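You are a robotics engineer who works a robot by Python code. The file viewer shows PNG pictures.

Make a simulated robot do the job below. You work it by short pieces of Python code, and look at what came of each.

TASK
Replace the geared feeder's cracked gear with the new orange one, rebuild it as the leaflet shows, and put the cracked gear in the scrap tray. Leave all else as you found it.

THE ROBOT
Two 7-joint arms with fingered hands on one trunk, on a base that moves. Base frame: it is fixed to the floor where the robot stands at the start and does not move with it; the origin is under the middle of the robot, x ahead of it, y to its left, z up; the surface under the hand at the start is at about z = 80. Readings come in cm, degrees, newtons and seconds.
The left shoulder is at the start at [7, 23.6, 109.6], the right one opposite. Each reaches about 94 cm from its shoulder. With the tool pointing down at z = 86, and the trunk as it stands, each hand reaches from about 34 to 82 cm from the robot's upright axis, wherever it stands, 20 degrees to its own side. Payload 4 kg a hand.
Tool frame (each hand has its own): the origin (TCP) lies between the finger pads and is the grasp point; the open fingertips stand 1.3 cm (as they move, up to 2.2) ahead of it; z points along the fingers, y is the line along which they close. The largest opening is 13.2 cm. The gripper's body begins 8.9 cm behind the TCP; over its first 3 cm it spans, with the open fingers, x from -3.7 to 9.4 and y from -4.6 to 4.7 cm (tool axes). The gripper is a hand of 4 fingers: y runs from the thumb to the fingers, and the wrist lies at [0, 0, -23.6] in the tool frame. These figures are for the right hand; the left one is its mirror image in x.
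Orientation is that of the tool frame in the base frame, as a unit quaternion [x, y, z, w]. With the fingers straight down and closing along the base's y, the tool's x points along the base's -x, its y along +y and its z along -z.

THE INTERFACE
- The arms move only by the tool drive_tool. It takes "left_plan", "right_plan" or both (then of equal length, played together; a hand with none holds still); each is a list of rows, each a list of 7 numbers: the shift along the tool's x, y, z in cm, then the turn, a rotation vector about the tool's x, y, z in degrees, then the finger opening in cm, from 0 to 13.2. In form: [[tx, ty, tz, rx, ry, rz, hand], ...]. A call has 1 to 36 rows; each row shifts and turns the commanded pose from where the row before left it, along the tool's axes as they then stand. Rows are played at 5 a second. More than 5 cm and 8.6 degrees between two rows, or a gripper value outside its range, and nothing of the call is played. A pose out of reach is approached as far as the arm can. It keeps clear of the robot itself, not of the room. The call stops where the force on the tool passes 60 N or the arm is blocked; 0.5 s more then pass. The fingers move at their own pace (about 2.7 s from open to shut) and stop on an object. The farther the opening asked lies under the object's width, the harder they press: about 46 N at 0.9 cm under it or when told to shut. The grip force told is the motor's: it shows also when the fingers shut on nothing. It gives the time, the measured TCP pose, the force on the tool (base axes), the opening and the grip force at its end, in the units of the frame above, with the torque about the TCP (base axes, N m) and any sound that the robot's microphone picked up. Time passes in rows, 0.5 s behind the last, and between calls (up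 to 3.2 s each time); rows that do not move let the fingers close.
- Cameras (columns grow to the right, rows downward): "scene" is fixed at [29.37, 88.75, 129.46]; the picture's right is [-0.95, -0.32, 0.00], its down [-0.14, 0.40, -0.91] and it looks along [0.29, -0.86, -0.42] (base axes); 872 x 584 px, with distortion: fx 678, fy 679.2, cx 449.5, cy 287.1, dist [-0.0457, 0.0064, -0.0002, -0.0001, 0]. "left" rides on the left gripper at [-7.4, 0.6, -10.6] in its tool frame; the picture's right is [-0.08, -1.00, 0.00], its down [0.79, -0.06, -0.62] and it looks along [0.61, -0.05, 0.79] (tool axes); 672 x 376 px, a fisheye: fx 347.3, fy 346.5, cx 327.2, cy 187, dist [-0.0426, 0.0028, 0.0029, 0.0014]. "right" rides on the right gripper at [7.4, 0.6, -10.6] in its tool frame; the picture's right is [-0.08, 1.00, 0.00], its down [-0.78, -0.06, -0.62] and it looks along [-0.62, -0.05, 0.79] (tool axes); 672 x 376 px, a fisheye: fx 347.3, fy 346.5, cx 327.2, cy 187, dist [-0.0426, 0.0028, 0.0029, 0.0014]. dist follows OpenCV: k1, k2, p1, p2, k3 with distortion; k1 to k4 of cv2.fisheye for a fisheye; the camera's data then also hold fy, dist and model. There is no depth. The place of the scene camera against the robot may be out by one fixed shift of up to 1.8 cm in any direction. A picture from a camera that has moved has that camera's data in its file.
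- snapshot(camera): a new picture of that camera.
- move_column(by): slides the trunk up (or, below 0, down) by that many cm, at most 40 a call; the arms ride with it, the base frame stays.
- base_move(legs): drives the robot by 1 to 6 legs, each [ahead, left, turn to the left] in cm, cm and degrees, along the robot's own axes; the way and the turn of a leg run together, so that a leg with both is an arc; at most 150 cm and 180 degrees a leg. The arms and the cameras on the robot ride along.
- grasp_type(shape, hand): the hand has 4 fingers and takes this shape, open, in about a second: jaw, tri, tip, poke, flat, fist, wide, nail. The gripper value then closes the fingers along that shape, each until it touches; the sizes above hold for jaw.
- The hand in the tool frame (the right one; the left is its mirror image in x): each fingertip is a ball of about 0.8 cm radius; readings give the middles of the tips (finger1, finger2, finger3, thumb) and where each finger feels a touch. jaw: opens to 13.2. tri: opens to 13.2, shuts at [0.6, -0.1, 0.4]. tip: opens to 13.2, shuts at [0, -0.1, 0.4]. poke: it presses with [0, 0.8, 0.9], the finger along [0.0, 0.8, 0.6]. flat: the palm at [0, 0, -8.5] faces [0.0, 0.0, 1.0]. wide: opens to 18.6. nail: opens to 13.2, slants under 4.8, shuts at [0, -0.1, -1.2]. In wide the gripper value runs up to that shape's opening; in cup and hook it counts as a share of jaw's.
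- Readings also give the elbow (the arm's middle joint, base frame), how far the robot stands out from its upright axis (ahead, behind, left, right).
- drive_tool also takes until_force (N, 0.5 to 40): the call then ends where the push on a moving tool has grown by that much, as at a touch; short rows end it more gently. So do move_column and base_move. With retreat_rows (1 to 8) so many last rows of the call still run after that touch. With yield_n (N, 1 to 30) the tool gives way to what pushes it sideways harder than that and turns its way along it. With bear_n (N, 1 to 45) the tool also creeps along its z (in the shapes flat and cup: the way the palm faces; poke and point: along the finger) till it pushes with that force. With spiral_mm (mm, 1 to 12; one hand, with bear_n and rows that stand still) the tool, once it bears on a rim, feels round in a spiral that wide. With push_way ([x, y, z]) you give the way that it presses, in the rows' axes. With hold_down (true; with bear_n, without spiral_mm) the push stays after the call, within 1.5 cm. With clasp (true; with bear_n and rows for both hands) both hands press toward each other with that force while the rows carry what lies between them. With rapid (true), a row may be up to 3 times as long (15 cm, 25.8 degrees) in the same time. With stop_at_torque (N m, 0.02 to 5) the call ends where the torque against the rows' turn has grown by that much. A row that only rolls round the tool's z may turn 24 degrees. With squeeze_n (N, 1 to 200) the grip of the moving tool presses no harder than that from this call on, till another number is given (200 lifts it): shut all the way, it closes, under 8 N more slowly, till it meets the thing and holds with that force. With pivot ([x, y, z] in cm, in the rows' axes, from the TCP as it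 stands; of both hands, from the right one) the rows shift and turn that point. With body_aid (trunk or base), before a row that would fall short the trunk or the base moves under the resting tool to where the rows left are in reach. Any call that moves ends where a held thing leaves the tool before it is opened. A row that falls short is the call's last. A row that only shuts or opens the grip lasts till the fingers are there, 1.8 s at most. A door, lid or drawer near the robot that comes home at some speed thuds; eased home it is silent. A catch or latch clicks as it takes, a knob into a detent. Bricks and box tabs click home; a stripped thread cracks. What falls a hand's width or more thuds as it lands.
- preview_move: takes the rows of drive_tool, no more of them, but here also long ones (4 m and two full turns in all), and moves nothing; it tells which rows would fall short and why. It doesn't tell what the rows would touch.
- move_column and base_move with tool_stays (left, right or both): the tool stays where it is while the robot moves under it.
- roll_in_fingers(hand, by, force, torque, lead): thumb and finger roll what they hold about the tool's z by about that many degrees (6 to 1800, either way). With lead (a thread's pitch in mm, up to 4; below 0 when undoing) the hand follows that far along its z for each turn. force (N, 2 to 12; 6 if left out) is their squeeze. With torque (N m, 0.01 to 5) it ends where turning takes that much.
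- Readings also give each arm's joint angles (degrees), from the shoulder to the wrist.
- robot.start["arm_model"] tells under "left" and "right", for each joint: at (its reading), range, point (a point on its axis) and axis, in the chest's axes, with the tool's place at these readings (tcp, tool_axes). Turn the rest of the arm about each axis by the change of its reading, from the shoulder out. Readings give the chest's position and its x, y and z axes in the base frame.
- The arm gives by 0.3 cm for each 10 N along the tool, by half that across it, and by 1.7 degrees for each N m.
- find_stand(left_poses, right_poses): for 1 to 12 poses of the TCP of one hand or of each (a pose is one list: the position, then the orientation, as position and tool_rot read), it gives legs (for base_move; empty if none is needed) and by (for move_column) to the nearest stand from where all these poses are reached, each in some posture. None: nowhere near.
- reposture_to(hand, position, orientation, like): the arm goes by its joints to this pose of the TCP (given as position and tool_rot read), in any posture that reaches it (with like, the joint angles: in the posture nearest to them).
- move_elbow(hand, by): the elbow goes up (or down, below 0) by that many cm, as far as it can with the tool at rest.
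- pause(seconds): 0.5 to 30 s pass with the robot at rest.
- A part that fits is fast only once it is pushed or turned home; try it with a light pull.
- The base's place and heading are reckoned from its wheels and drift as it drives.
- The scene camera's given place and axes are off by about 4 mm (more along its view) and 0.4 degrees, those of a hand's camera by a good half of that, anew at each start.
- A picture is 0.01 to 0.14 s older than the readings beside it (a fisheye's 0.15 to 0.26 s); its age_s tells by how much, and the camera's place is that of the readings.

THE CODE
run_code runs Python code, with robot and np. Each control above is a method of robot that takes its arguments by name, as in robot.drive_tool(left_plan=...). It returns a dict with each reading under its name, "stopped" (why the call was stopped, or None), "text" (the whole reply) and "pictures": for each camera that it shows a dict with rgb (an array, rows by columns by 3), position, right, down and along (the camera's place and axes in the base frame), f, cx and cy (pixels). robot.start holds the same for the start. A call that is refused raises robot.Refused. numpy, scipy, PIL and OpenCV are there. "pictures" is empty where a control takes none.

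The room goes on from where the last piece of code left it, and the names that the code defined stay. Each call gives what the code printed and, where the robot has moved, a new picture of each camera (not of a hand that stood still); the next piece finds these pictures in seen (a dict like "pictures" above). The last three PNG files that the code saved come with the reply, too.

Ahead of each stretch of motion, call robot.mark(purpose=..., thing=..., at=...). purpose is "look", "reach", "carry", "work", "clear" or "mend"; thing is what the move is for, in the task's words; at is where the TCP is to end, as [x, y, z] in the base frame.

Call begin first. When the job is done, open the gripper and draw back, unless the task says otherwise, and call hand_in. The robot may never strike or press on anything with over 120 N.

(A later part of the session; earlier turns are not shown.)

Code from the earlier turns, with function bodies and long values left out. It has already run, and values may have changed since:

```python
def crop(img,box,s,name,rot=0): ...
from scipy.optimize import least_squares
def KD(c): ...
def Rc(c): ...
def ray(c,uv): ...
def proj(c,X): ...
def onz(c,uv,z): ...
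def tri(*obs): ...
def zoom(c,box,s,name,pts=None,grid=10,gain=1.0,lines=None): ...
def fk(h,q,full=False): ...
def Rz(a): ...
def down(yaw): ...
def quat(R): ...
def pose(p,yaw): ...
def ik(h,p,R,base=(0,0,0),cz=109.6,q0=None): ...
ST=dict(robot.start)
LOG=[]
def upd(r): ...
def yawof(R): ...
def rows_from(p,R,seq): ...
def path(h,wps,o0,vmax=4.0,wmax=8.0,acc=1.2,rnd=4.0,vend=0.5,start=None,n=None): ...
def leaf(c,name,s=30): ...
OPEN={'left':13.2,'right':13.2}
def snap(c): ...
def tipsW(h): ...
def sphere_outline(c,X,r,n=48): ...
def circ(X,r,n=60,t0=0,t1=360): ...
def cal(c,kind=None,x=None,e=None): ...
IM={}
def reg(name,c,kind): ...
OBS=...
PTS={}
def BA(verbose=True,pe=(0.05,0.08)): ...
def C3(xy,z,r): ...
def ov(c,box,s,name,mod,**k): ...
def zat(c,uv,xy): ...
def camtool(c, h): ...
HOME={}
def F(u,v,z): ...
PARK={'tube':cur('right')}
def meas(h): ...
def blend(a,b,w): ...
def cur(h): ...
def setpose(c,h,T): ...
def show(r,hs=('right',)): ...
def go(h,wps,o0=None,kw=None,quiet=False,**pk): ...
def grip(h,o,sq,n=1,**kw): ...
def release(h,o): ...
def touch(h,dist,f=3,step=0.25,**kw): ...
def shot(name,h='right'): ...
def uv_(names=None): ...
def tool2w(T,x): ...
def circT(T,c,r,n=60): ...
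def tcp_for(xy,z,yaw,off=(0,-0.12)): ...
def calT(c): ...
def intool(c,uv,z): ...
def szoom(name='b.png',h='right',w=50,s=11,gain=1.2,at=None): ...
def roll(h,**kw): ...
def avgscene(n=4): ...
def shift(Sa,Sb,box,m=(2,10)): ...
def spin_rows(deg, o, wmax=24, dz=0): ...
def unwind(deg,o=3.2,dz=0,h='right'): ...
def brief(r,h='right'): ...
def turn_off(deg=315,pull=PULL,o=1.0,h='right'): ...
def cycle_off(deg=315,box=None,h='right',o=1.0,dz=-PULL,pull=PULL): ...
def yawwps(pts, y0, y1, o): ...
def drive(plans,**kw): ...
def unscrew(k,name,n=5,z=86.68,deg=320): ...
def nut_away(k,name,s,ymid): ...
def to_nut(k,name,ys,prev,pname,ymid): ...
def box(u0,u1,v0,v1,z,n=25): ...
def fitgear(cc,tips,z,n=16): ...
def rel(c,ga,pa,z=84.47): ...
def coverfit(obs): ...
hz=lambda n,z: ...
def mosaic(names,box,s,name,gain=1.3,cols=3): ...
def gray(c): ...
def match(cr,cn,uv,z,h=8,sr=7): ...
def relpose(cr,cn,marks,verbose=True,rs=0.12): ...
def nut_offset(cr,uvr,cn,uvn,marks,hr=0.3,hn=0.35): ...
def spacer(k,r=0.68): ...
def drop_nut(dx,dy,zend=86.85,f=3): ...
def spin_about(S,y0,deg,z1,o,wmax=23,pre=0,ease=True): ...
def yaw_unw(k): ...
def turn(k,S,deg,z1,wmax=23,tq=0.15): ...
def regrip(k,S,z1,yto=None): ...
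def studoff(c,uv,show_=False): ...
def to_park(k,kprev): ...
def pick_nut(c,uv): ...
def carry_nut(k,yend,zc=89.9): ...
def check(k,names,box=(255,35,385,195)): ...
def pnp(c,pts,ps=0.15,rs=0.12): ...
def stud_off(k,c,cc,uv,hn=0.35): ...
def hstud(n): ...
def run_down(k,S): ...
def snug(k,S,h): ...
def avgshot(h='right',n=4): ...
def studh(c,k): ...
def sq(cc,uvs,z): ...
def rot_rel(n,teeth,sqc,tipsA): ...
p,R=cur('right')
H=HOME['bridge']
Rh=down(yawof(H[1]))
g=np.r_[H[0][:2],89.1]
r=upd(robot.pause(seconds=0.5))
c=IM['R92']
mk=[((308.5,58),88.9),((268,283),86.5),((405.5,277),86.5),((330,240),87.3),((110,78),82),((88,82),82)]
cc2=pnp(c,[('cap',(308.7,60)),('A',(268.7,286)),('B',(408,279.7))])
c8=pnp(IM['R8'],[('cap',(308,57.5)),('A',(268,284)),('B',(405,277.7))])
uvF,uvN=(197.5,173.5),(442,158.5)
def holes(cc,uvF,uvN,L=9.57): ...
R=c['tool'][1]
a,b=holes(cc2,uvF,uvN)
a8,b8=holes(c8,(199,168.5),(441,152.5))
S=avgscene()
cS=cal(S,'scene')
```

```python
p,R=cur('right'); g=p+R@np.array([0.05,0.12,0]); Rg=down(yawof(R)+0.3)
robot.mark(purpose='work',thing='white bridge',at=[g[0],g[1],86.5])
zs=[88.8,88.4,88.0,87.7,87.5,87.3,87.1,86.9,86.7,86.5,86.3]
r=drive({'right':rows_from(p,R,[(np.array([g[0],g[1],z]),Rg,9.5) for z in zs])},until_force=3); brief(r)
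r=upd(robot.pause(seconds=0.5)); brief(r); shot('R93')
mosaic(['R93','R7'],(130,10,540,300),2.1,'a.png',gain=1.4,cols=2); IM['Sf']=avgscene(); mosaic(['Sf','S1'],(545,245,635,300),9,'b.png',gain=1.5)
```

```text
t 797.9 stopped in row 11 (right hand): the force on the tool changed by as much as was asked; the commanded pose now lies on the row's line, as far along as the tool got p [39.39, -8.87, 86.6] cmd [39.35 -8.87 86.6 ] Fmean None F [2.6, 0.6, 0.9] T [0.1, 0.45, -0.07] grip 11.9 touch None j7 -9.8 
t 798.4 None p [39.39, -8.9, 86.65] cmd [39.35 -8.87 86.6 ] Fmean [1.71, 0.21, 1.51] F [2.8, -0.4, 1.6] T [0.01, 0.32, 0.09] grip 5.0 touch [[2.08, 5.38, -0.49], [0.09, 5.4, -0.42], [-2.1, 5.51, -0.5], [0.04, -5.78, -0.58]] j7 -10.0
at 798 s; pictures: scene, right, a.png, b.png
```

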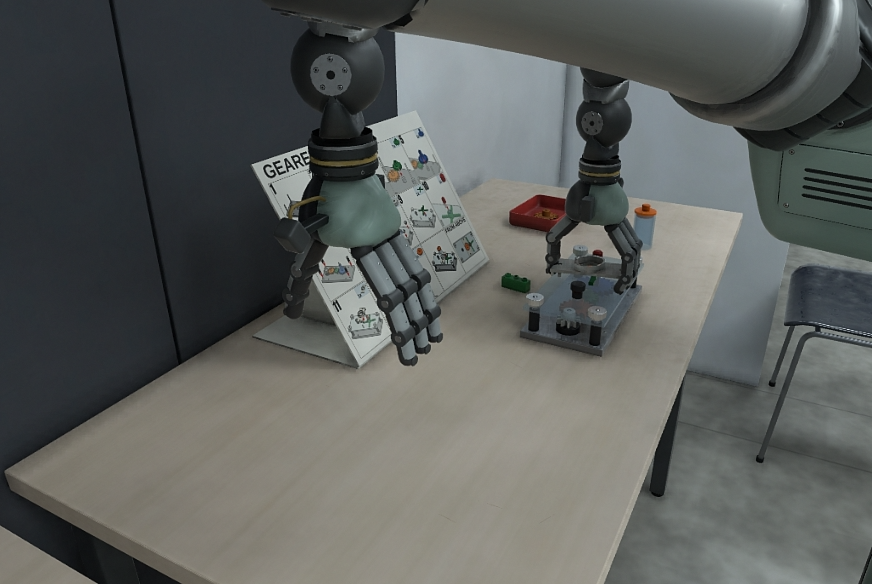

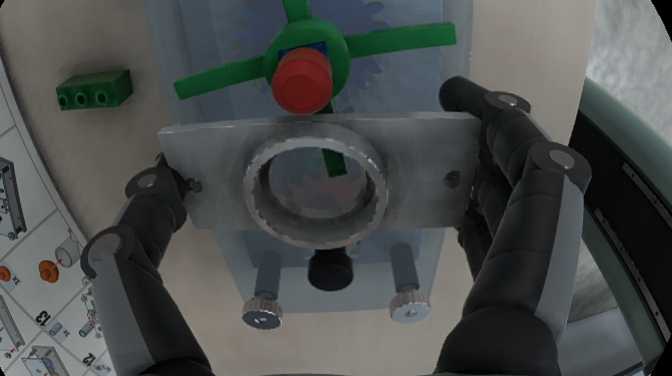

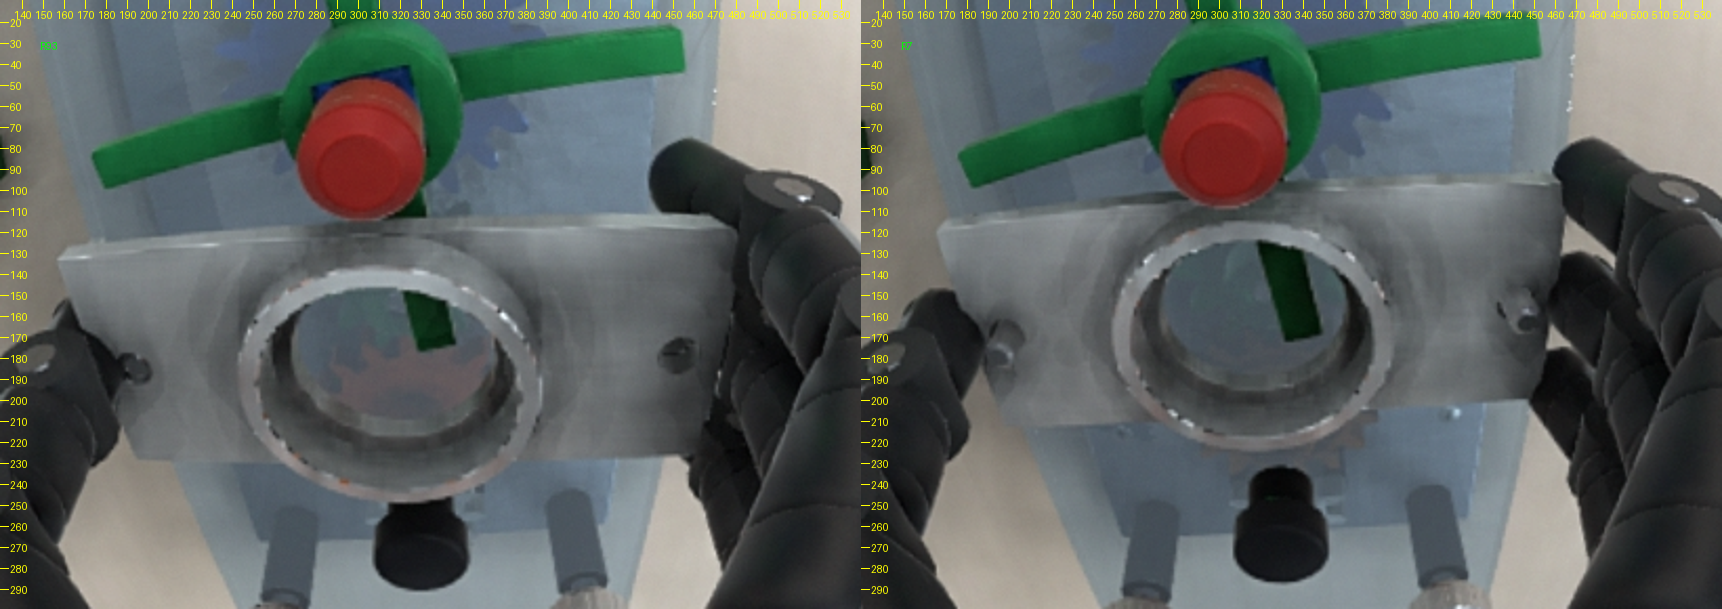

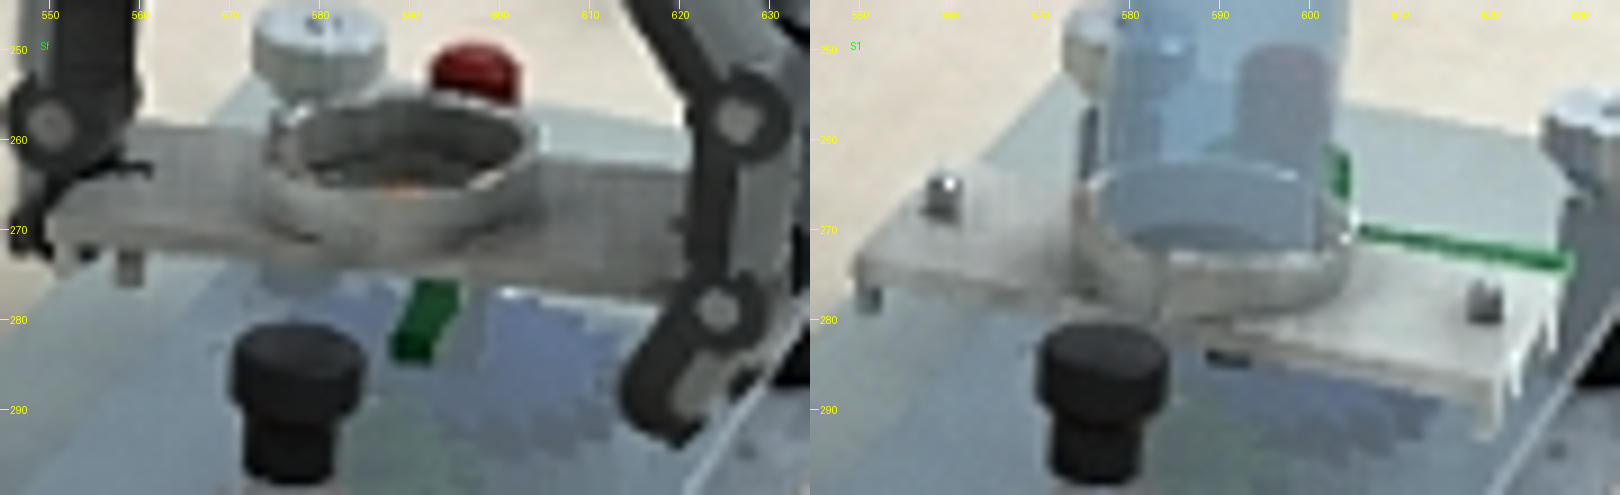

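```python
c=IM['R93']; print(ST['right_fingertips'],ST['right_opening'])
cc=pnp(c,[('cap',(301,88)),('A',(262,319)),('B',(410,311.5)),('knob',(330,273))])
cS=cal(IM['Sf'],'scene')
zoom(c,(150,115,240,240),8,'a.png',gain=1.8,grid=5); zoom(c,(420,100,500,240),8,'b.png',gain=1.8,grid=5); zoom(IM['Sf'],(543,250,635,297),13,'c.png',gain=1.8,grid=5)
print(tri((cc,(194,185)),(cS,(558.8,263.3))),PTS['dowF']); print(tri((cc,(452,178.5)),(cS,(621,269.3))),PTS['dowN'])
print(proj(cc,PTS['dowF']),proj(cc,PTS['dowN']))
```

```text
[[2.36, 5.03, 0.5], [0.01, 5.34, 0.52], [-2.34, 5.12, 0.54], [0.08, -6.19, 0.27]] 9.1
err [-0.04  0.11  0.02  0.03 -0.04  0.05] res [[0.2, 0.1], [-0.4, -1.5], [0.7, -0.3], [-1.1, 2.1]]
(array([44.37, -9.39, 87.38]), [array([-0.6,  0.3]), array([0.1, 0.1])]) [44.31 -9.48 87.2 ]
(array([34.85, -8.19, 88.21]), [array([ 2.4, -0.4]), array([-0.6,  0.1])]) [34.83 -8.1  87.23]
[194.98 180.39] [447.39 164.13]
at 798 s; pictures: a.png, b.png, c.png
```

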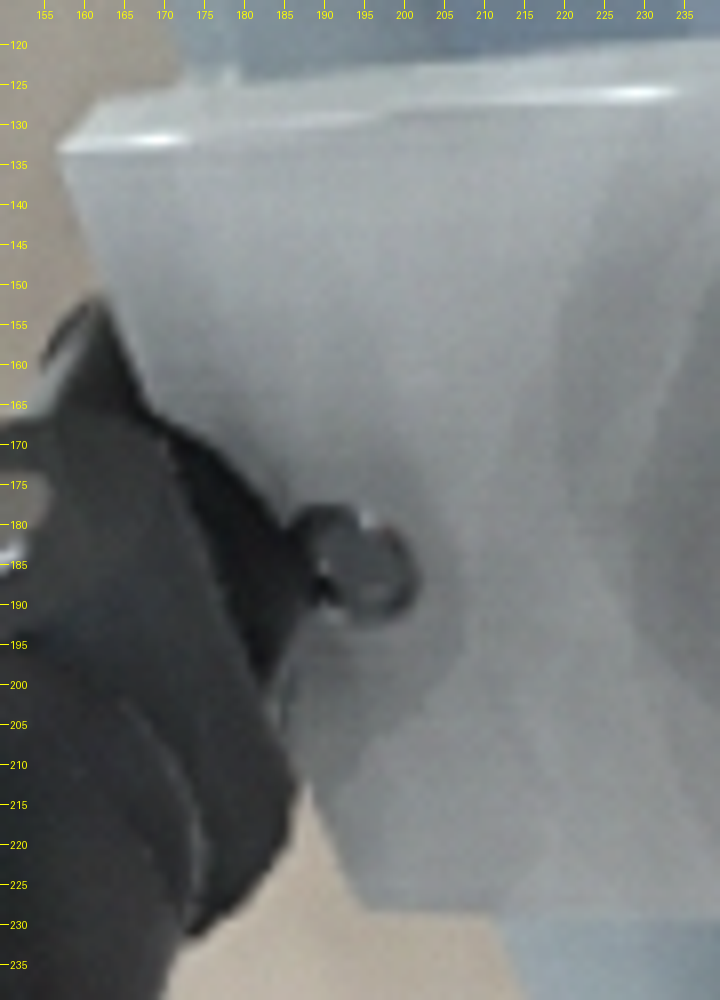

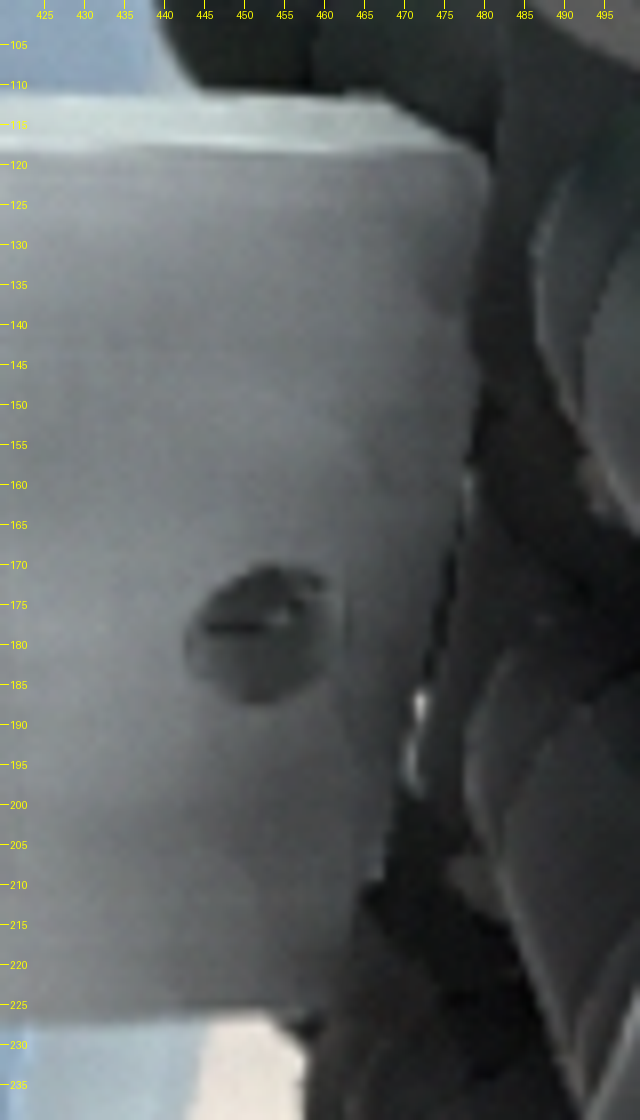

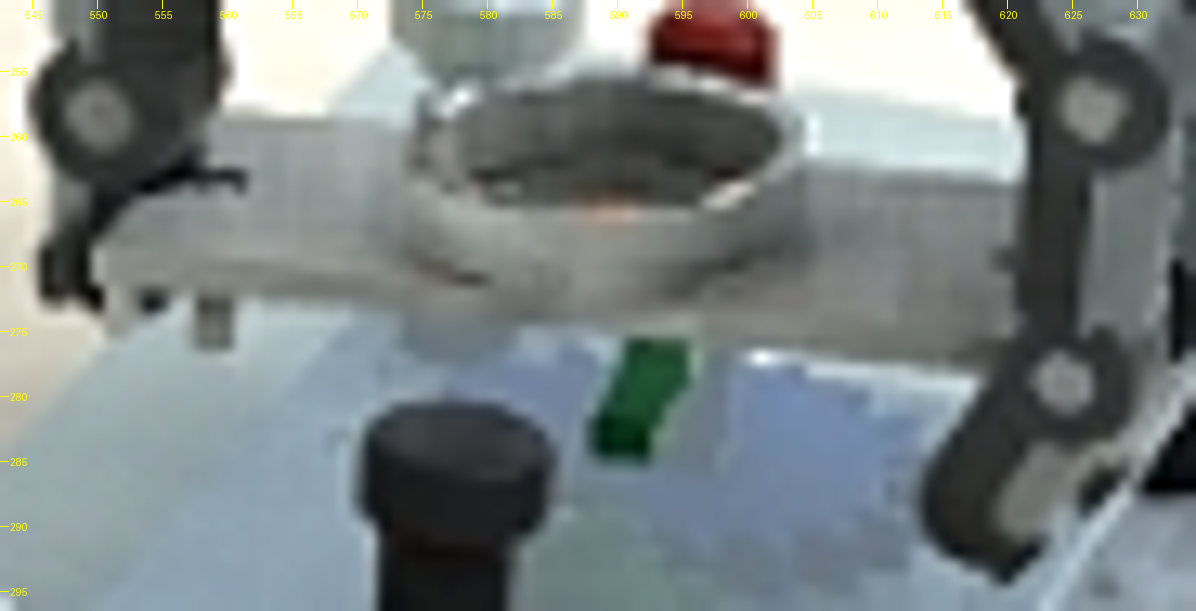

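```python
robot.mark(purpose='mend',thing='white bridge',at=list(cur('right')[0]))
r=drive({'right':[[0,0,0,0,0,0,o] for o in (10.0,10.5,11.0,11.6,12.4)]}); show(r); shot('R94')
mosaic(['R94','R7'],(130,10,540,300),2.1,'a.png',gain=1.4,cols=2); IM['Sf']=avgscene(); mosaic(['Sf','S1'],(545,245,635,300),9,'b.png',gain=1.5)
```

```text
t 800.9 stopped: None
  right [39.28 -9.01 86.57] yaw 81.2 | cmd [39.35 -8.87 86.6 ] 81.3 [ 0.02 -0.03] F [-0.2, 0.5, 0.3] T [-0.01, -0.02, -0.03] open 12.24 grip 0.2
   q [102.4, 24.3, -116.9, 121.6, -65.8, -1.7, -9.8] tips [[2.36, 6.99, 0.54], [0.03, 6.94, 0.52], [-2.23, 7.02, 0.46], [-0.01, -7.19, 0.3]]
    right_mean force [1.09, -0.64, 1.07]
at 801 s; pictures: scene, right, a.png, b.png
```

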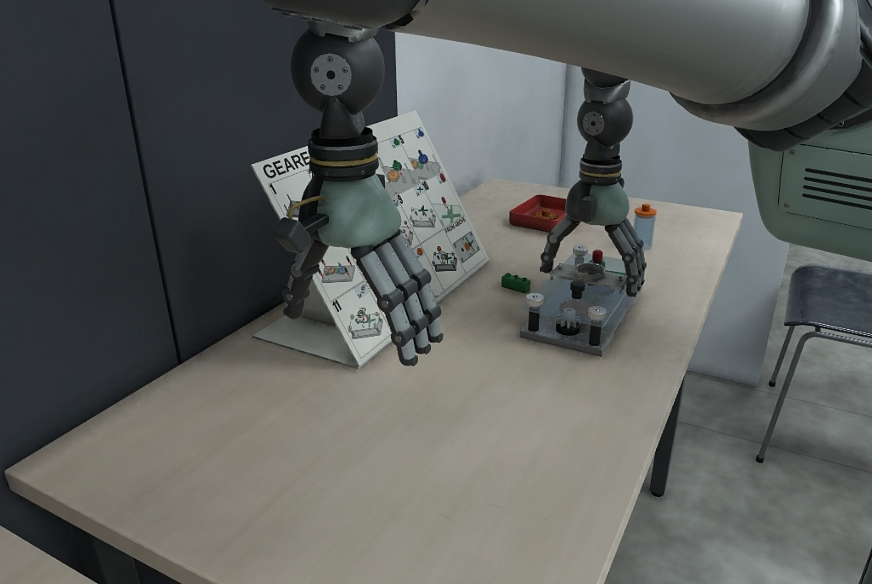

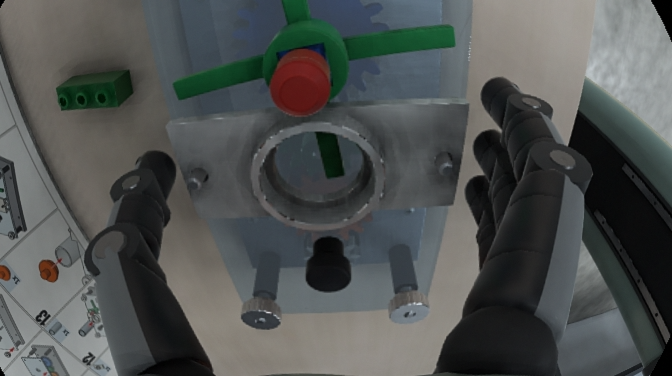

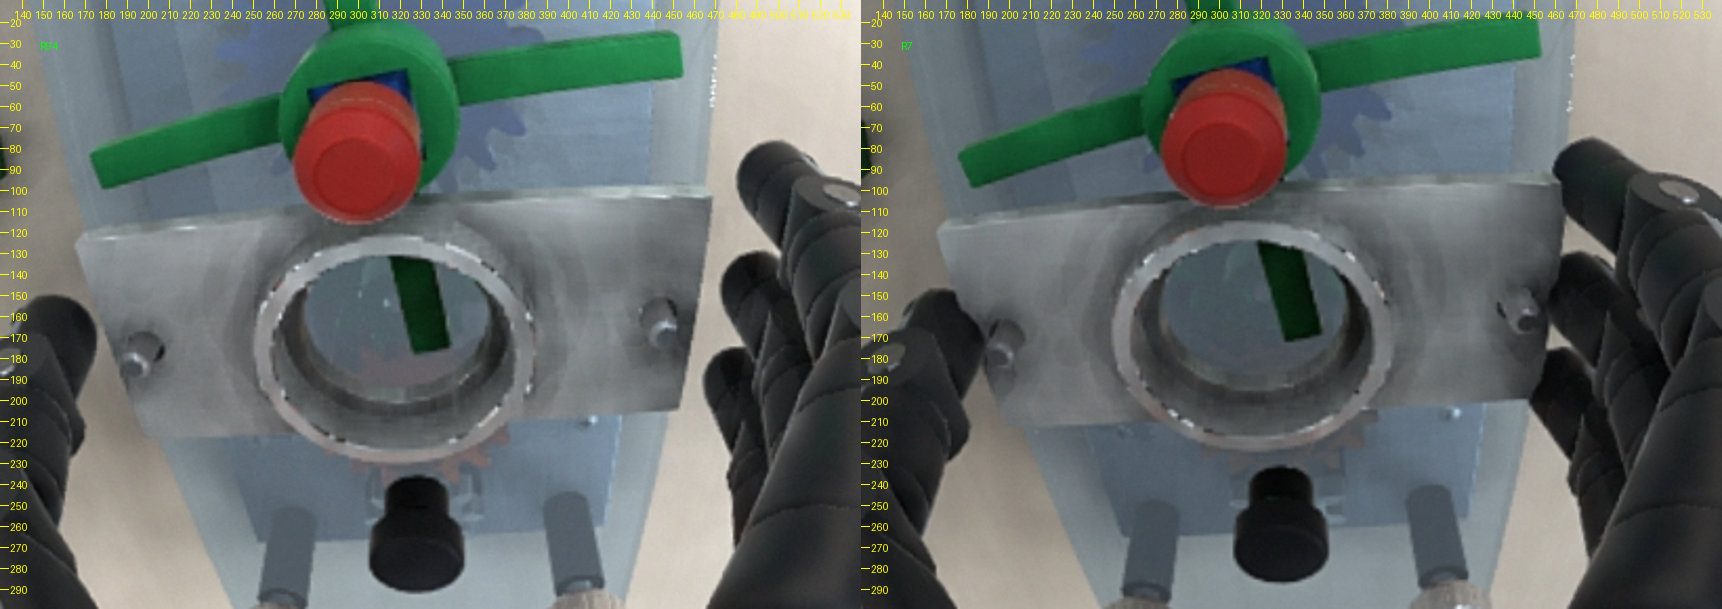

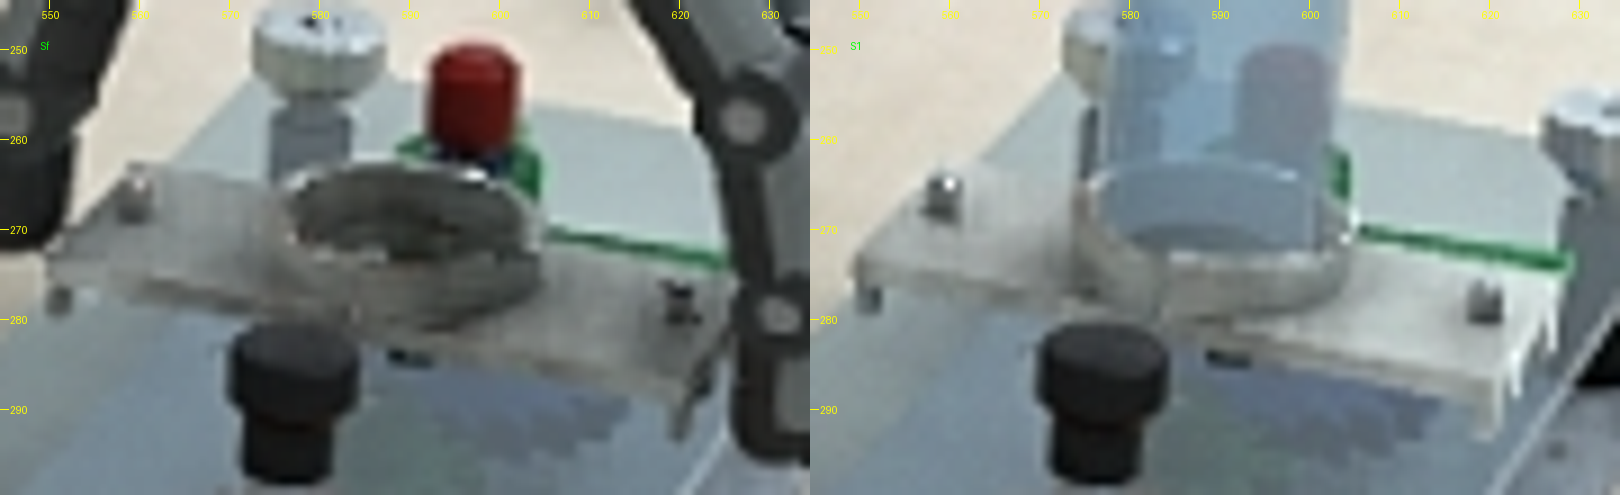

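```python
for n in ['R3','R4','R5','RT']:
    c=IM[n]; T=c.get('tool') or camtool(c,'right'); print(n,np.round(T[0],2),round(yawof(T[1]),1))
mosaic(['R4','R5','RT'],(170,20,500,330),1.7,'a.png',gain=1.2)
zoom(IM['Sf'],(620,190,675,260),12,'b.png',gain=1.2,grid=5)
for q in LOG:
    if 8<q['t']<32 and 'right_position' in q: print(q['t'],q['right_position'],q['right_opening'],q['right_finger_force'],q['right_contact_force'],q.get('right_touch'),q['stopped'])
```

```text
R3 [39.48 -9.02 96.56] 81.6
R4 [39.53 -8.86 92.34] 81.0
R5 [39.53 -8.86 92.36] 81.0
RT [ 33.54 -40.69  86.53] 81.0
8.4 [38.98, -18.87, 101.97] 8.93 0.1 [0.2, 0.1, -0.6] None None
10.2 [39.56, -9.03, 96.55] 7.41 0.2 [-0.5, -1.2, 0.8] None None
12.4 [39.49, -8.94, 92.39] 5.67 0.2 [0.0, 0.9, 0.6] None None
13.9 [39.49, -8.94, 92.41] 3.07 0.0 [-0.1, 0.5, 0.6] [None, [-0.08, 1.86, 0.61], None, [-0.12, -2.08, 0.29]] None
14.6 [39.47, -8.94, 92.42] 2.75 5.7 [0.3, 0.1, -0.9] [[1.69, 0.54, 0.57], [-0.13, 1.86, 0.49], [-1.69, 1.08, 0.47], [-0.04, -2.24, 0.42]] None
16.8 [39.55, -8.98, 95.26] 2.61 9.6 [0.7, -0.3, -0.4] [[1.68, 0.53, 0.45], [-0.07, 1.93, 0.55], [-1.85, 0.99, 0.52], [-0.09, -2.14, 0.35]] None
20.6 [33.53, -40.79, 86.81] 2.62 9.5 [-0.7, 0.2, -0.3] [[1.75, 0.61, 0.43], [-0.15, 1.92, 0.45], [-1.84, 0.97, 0.5], [-0.07, -2.07, 0.42]] None
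21.8 [33.41, -40.74, 86.58] 2.58 9.8 [-0.1, -0.1, 0.1] [[1.71, 0.56, 0.47], [-0.11, 1.9, 0.35], [-1.83, 0.93, 0.46], [-0.1, -2.11, 0.38]] stopped in row 4 (right hand): the force on the tool changed by as much as was asked; the commanded pose now lies on the row's line, as far along as the tool got
23.5 [33.4, -40.75, 86.55] 6.33 0.1 [-0.3, 0.4, -0.5] None None
27.1 [39.51, -8.87, 89.88] 13.2 0.1 [0.1, 0.5, -0.4] None None
28.9 [39.47, -8.82, 86.65] 12.33 0.1 [-0.4, 0.9, 0.8] None None
30.6 [39.46, -8.82, 86.69] 10.59 15.9 [0.4, -0.6, -0.2] [[2.32, 5.39, 0.58], [0.0, 5.42, 0.48], [-2.31, 5.37, 0.53], [0.04, -5.75, 0.39]] None
at 801 s; pictures: a.png, b.png
```

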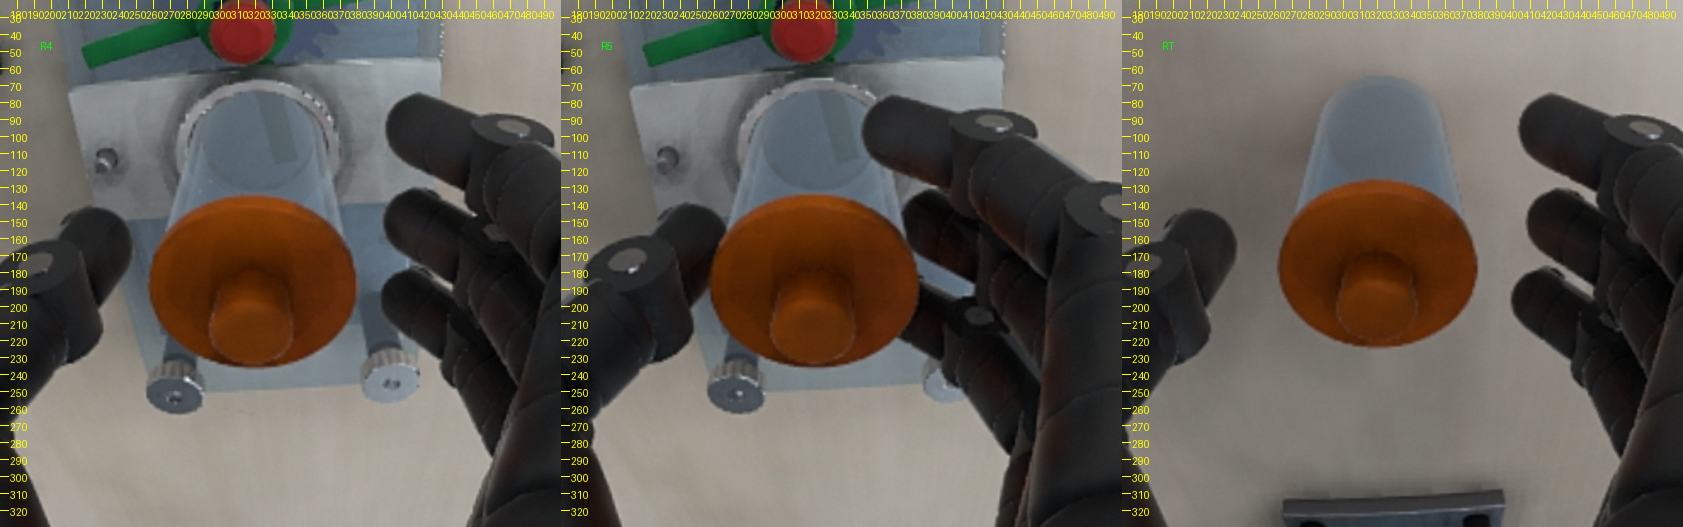

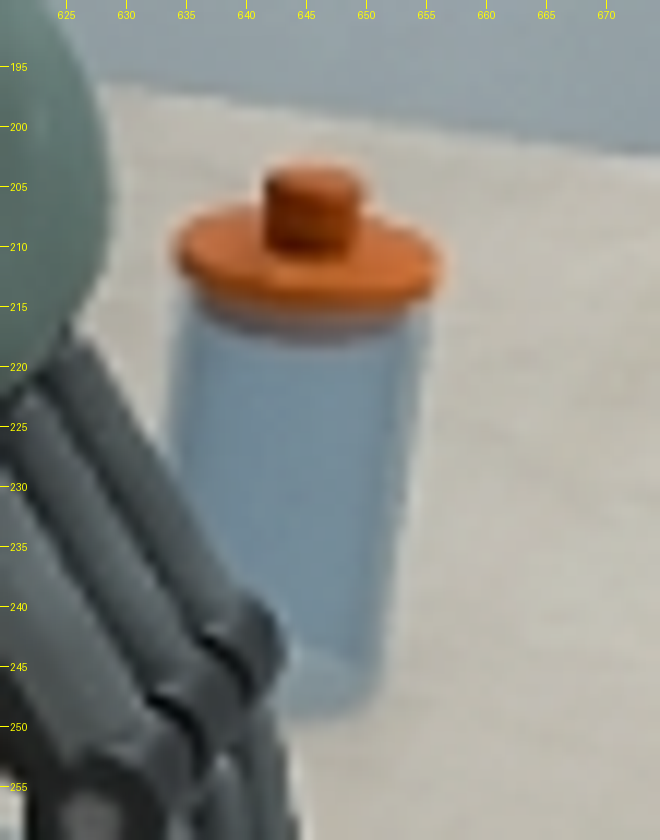

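```python
p,R=cur('right'); P0=PARK['tube'][0]; R0=down(81.1)
robot.mark(purpose='clear',thing='white bridge',at=[p[0],p[1],93])
r=go('right',[(p+[0,0,6.5],R,12.4),(np.array([37.5,-19,93.5]),R0,10)],o0=12.4,vmax=3.5,acc=1.0,rnd=3,vend=2.0,quiet=True); brief(r)
robot.mark(purpose='reach',thing='clear tube',at=[P0[0],P0[1],86.0])
r=go('right',[(np.array([P0[0]+0.1,P0[1],93.3]),R0,6.5),(np.array([P0[0]+0.1,P0[1],90.0]),R0,6.2,1.3)],vmax=3.2,acc=1.0,rnd=2.5,vend=0.4)
r=upd(robot.pause(seconds=0.5)); c=shot('R95'); zoom(c,(230,20,420,210),5,'a.png',gain=1.3,grid=5)
IM['Sg']=avgscene(6); mosaic(['Sg','S1'],(545,255,635,300),9,'b.png',gain=1.3)
```

```text
t 802.8 None p [37.57, -18.96, 93.48] cmd [ 37.51 -18.99  93.5 ] Fmean None F [-0.4, -0.9, 0.1] T [0.01, 0.02, 0.0] grip 6.6 touch None j7 -23.6 
t 806.4 stopped: None
  right [ 33.57 -40.75  89.87] yaw 81.2 | cmd [ 33.52 -40.74  89.98] 81.1 [ 0.01 -0.01] F [-0.1, 0.4, -0.3] T [-0.01, -0.02, 0.01] open 6.19 grip 0.1
   q [114.7, 65.1, -128.1, 105.8, -72.3, 5.4, -65.9] tips [[2.28, 3.89, 0.5], [-0.05, 3.93, 0.55], [-2.29, 3.87, 0.51], [0.01, -4.08, 0.36]]
at 807 s; pictures: scene, right, a.png, b.png
```

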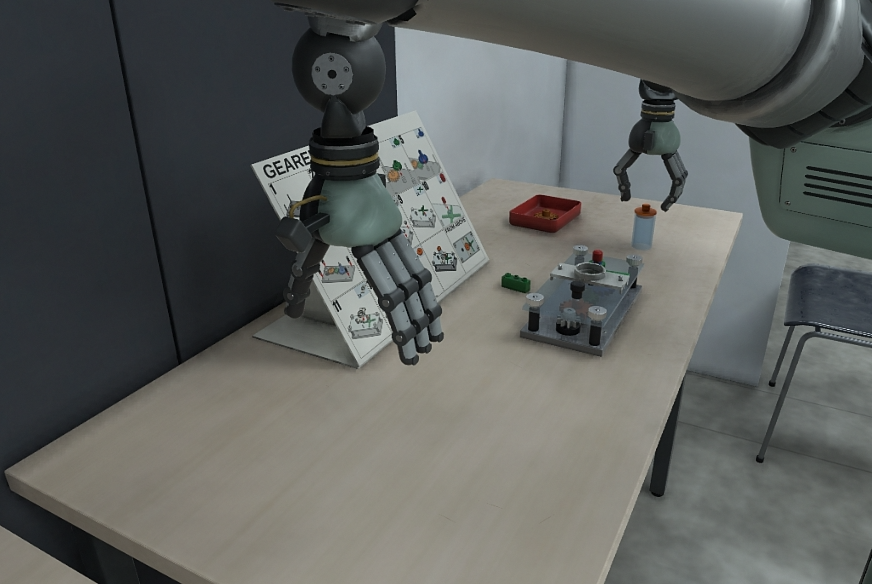

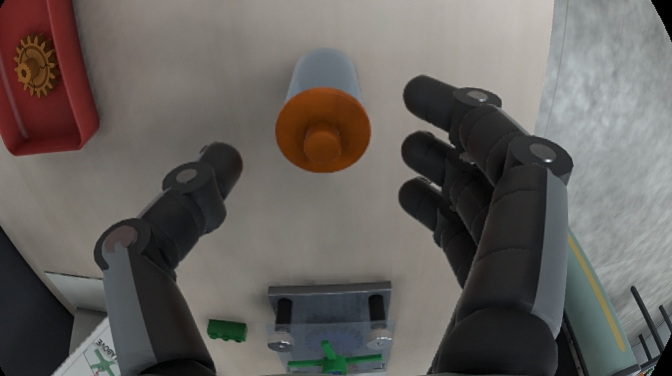

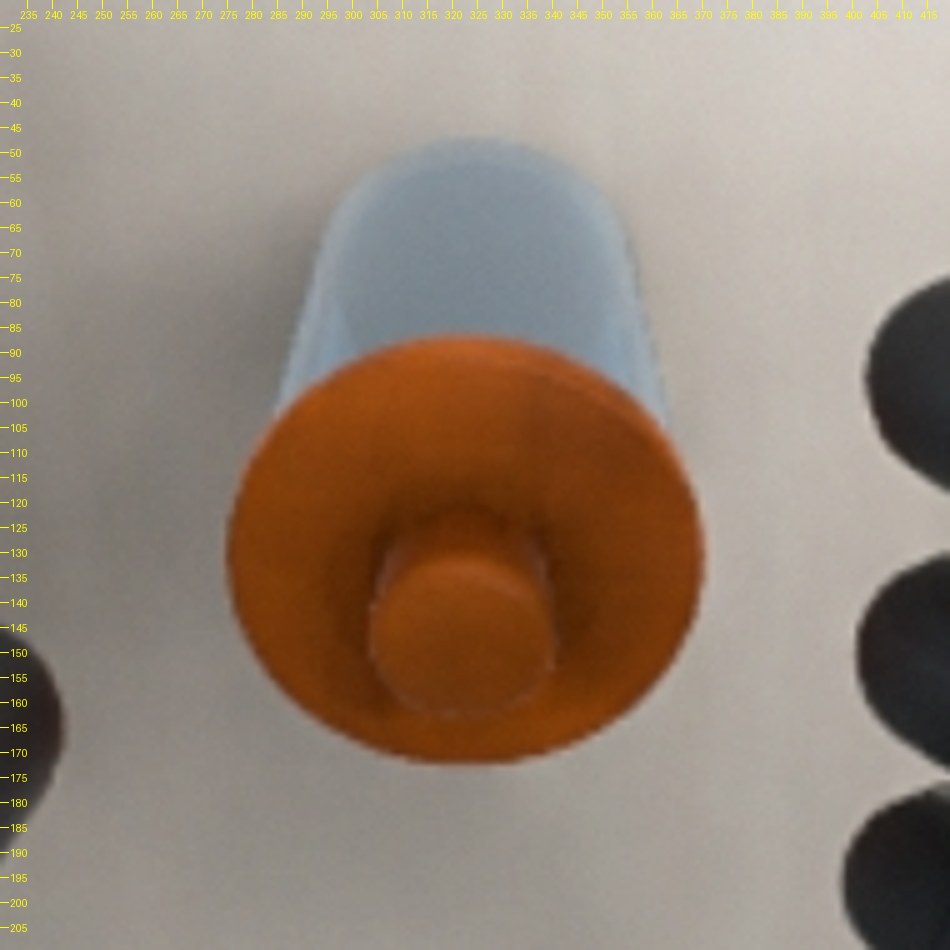

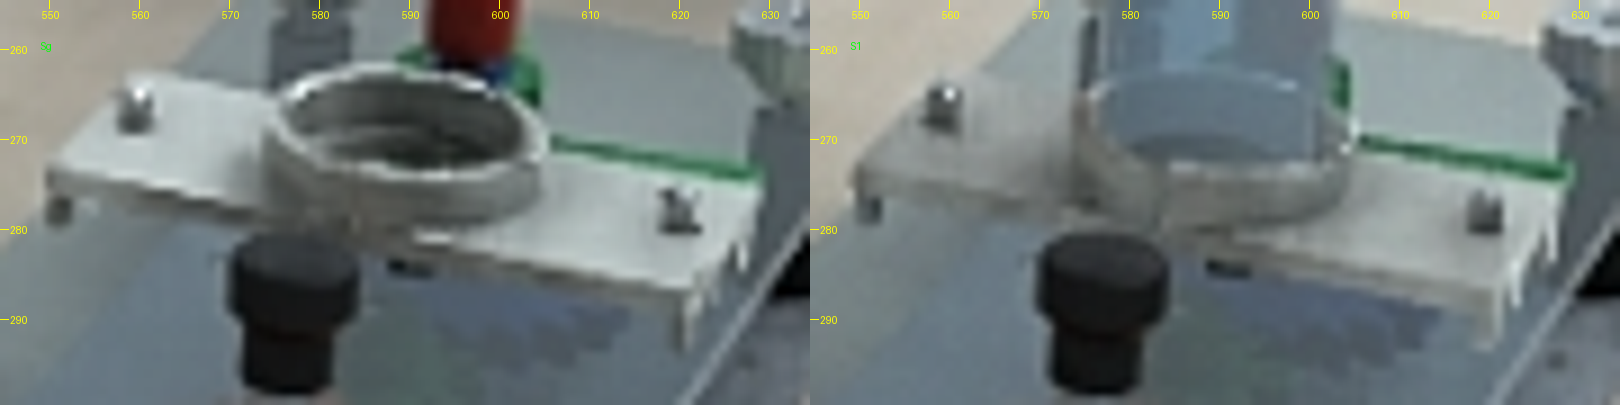

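```python
c=IM['R95']
def circfit(c,uvs,z):
    P=onz(calT(c),np.array(uvs,float),z)[:,:2]; s=least_squares(lambda x:np.linalg.norm(P-x[:2],axis=1)-x[2],np.r_[P.mean(0),2]); return (np.r_[s.x[:2],z]-c['tool'][0])@c['tool'][1],s.x[2]
for z in (87.5,87.7,87.9): print(z,circfit(c,[(274.7,131),(370.5,132),(322,172.7),(285,157),(360,157.5),(300,169),(345,169)],z),intool(c,(322,147),z+1.15))
d=intool(c,(322,147),88.85); print(d)
p,R=cur('right'); g=p+R@np.array([d[0],d[1]+0.12,0]); g[2]=86.05
r=go('right',[(g+[0,0,2.5],R,6.0),(g,R,5.7)],vmax=1.3,rnd=1.0,vend=0.3,kw=dict(until_force=3),quiet=True); brief(r)
r=drive({'right':[[0,0,0,0,0,0,2.4]]*3},squeeze_n=14); show(r)
if ST['right_finger_force']<7: r=drive({'right':[[0,0,0,0,0,0,2.0]]*3},squeeze_n=14); show(r)
shot('R96'); mosaic(['R5','R96'],(200,20,460,280),3,'a.png',gain=1.3)
```

```text
87.5 (array([-0.22, -0.01,  2.45]), np.float64(2.0839191415309135)) [-0.15 -0.01  1.3 ]
87.7 (array([-0.1 , -0.  ,  2.25]), np.float64(2.0522317410870596)) [-0.03  0.    1.1 ]
87.9 (array([0.01, 0.01, 2.05]), np.float64(2.02054434063757)) [0.09 0.01 0.9 ]
[-0.03  0.    1.1 ]
t 808.9 None p [33.49, -40.68, 85.91] cmd [ 33.42 -40.69  86.03] Fmean None F [-0.5, 0.0, 0.2] T [-0.01, 0.02, -0.01] grip 0.1 touch None j7 -66.4 
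t 810.5 stopped: None
  right [ 33.47 -40.65  85.95] yaw 81.2 | cmd [ 33.42 -40.69  86.03] 81.1 [ 0.02 -0.03] F [0.7, 1.1, 0.4] T [0.02, -0.02, 0.02] open 3.06 grip 14.1
   q [109.4, 64.4, -128.8, 104.4, -67.3, 2.6, -66.4] tips [[2.3, 1.56, 0.28], [0.03, 2.8, 0.59], [-2.32, 1.76, 0.4], [-0.01, -2.37, 0.31]]
    right_mean force [0.13, -0.01, 0.21]
    right_touch [[1.69, 1.2, 0.29], [-0.09, 2.34, 0.52], [-1.74, 1.51, 0.35], [-0.14, -1.8, 0.32]]
at 810 s; pictures: scene, right, a.png
```

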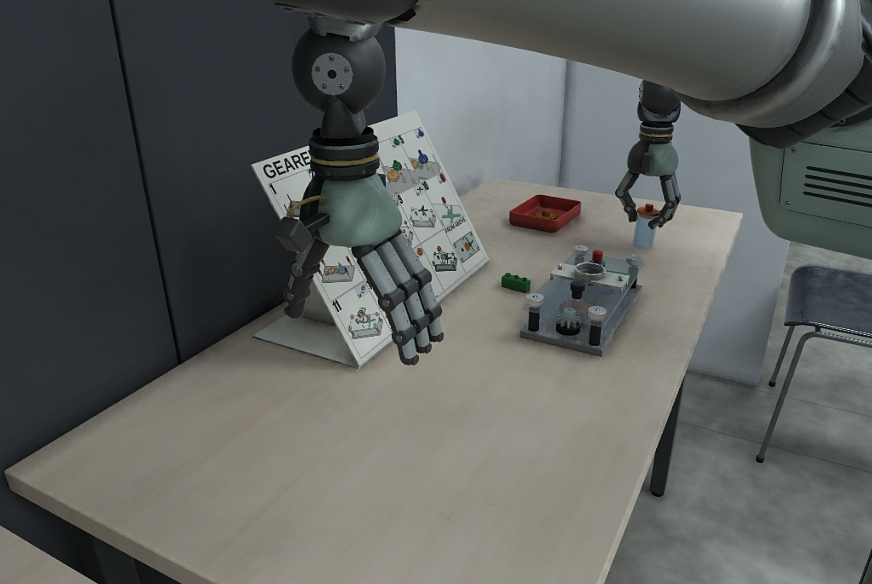

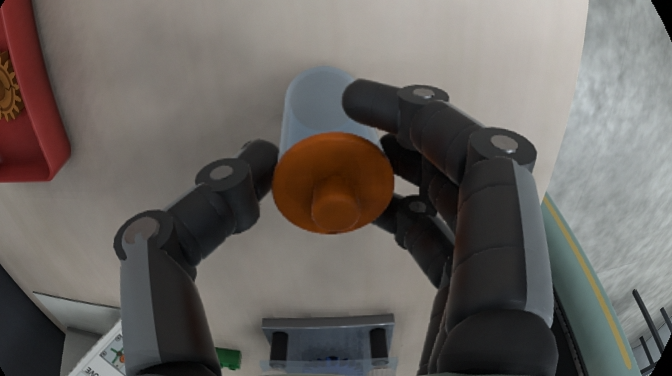

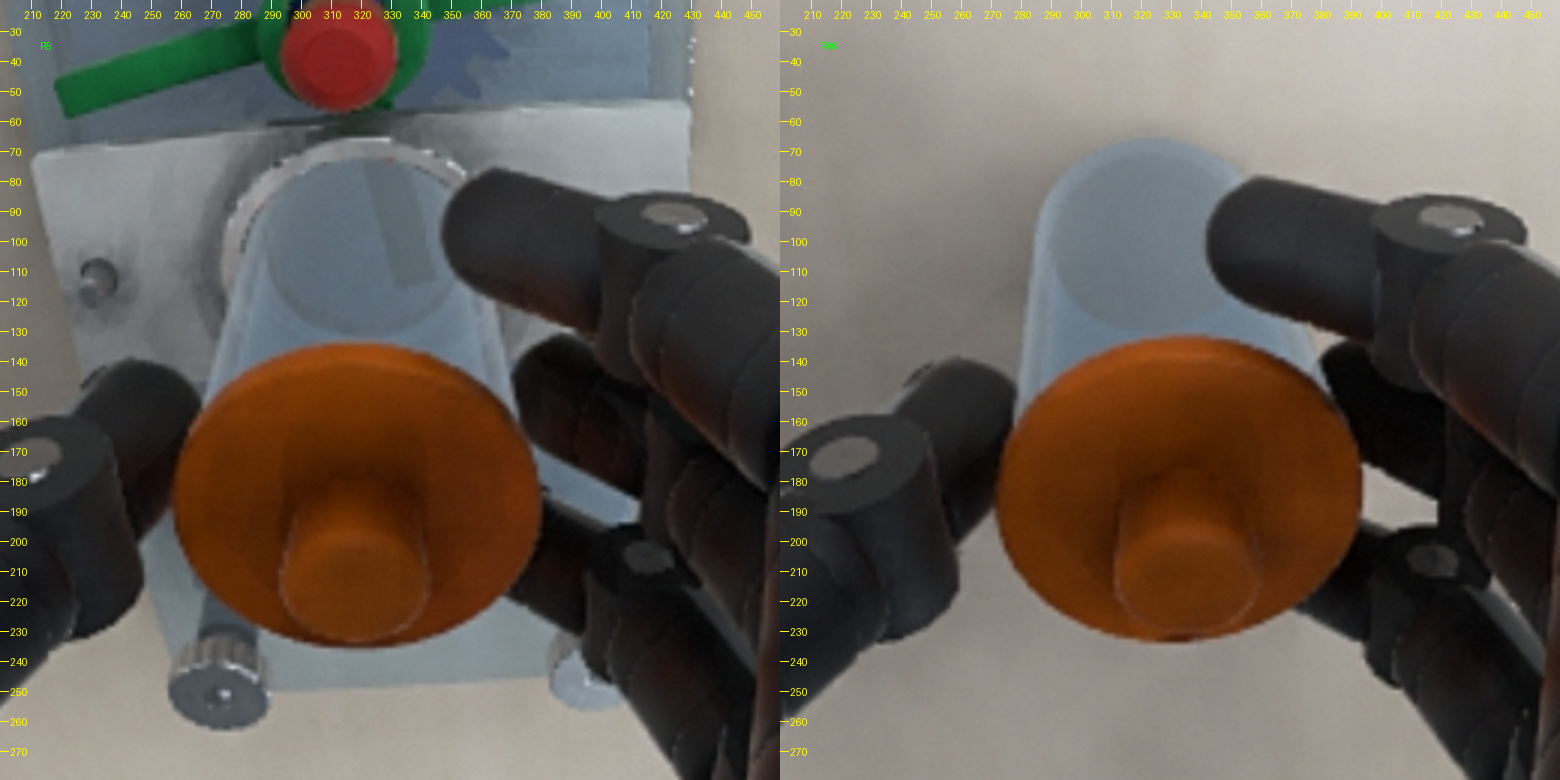

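```python
print(cur('right'), OPEN)
print(ST.keys())
```

```text
(array([ 33.42, -40.69,  86.03]), array([[-0.15, -0.99,  0.  ],
       [-0.99,  0.15, -0.  ],
       [ 0.  , -0.  , -1.  ]])) {'left': 13.2, 'right': 2.4}
dict_keys(['stopped', 'text', 't', 'left_position', 'left_tool_rot', 'left_contact_force', 'left_ft_torque', 'left_opening', 'left_finger_force', 'left_shape', 'left_fingertips', 'left_joint angles', 'left_elbow', 'right_position', 'right_tool_rot', 'right_contact_force', 'right_ft_torque', 'right_opening', 'right_finger_force', 'right_shape', 'right_fingertips', 'right_joint angles', 'right_elbow', 'trunk travel left (down, up)', 'robot x, y, heading', 'stands out', 'chest position', 'chest axes', 'pictures', 'arm_model', "right joints allow a turn about the tool's z of", 'left_mean force', 'right_mean force', 'right_touch', 'stopped in row 4 (right hand)', 'stopped in row 7 (right hand)', 'heard', 'stopped in row 6 (right hand)', 'fingers rolled', 'strokes', 'right hand out of reach, approached as far as the arm can', "left joints allow a turn about the tool's z of", 'left_touch', 'stopped in row 7 (left hand)', 'stopped in row 5 (right hand)', 'stopped in row 11 (right hand)', 'stopped in row 9 (right hand)', 'stopped in row 12 (left hand)', 'stopped in row 18 (right hand)', 'stopped in row 8 (right hand)', 'stopped in row 15 (right hand)', 'stopped in row 21 (right hand)', 'stopped in row 10 (right hand)', 'stopped in row 14 (right hand)'])
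at 810 s; pictures: none, as the robot has not moved
```

```python
print([k for k in IM.keys()])
mosaic(['R5','R96'],(200,20,460,330),3,'m.png',cols=2)
```

```text
['R2', 'R3', 'L1', 'S', 'R4', 'R5', 'RT', 'R6', 'R7', 'R8', 'R9', 'RB', 'R10', 'R11', 'R12', 'R13', 'R14', 'RC', 'R15', 'R16', 'R17', 'R18', 'R19', 'R20', 'RR', 'R21', 'R22', 'R23', 'R24', 'R25', 'R26', 'R27', 'R28', 'R29', 'R30', 'R31', 'R32', 'R33', 'R34', 'RA', 'R35', 'R36', 'RLB', 'R37', 'RBp', 'RhC', 'R38', 'RLC', 'R39', 'RCp', 'RhD', 'R40', 'RLD', 'R41', 'L2', 'RDp', 'L3', 'L4', 'L5', 'L6', 'L7', 'L8', 'L9', 'L10', 'R42', 'L11', 'L12', 'L13', 'R43', 'R44', 'L14', 'S2', 'R45', 'R46', 'R47', 'R48', 'R49', 'R50', 'R51', 'R52', 'R53', 'R54', 'R55', 'R56', 'R57', 'R58', 'S3', 'L15', 'R59', 'L16', 'R60', 'S4', 'L17', 'R61', 'S5', 'L18', 'R62', 'S6', 'R63', 'S7', 'R64', 'R65', 'RND', 'R66', 'R67', 'Rt0', 'Rt1', 'Rt2', 'Rt3a', 'Rt3', 'RTD', 'RPC', 'RNC', 'R68', 'RsC0', 'RsC1', 'RsC2', 'RsC3', 'RsC4', 'RTC', 'RPB', 'RNB', 'R69', 'RsB0', 'RsB1', 'RsB2', 'RsB3', 'RsB4', 'RsB5', 'RTB', 'RPA', 'RNA', 'R70', 'RsA0', 'RsA1', 'RsA2', 'RsA3', 'RsA4a', 'RsA4', 'RTA', 'R71', 'R72', 'R73', 'RTB2', 'R74', 'R75', 'R76', 'R77', 'R78', 'Sa', 'Sb', 'R79', 'R80', 'R81', 'R82', 'R83', 'R84', 'Sc', 'S1', 'Sd', 'R85', 'R86', 'Se', 'R87', 'R88', 'R89', 'R90', 'R91', 'R92', 'R93', 'Sf', 'R94', 'R95', 'Sg', 'R96']
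at 810 s; pictures: m.png
```

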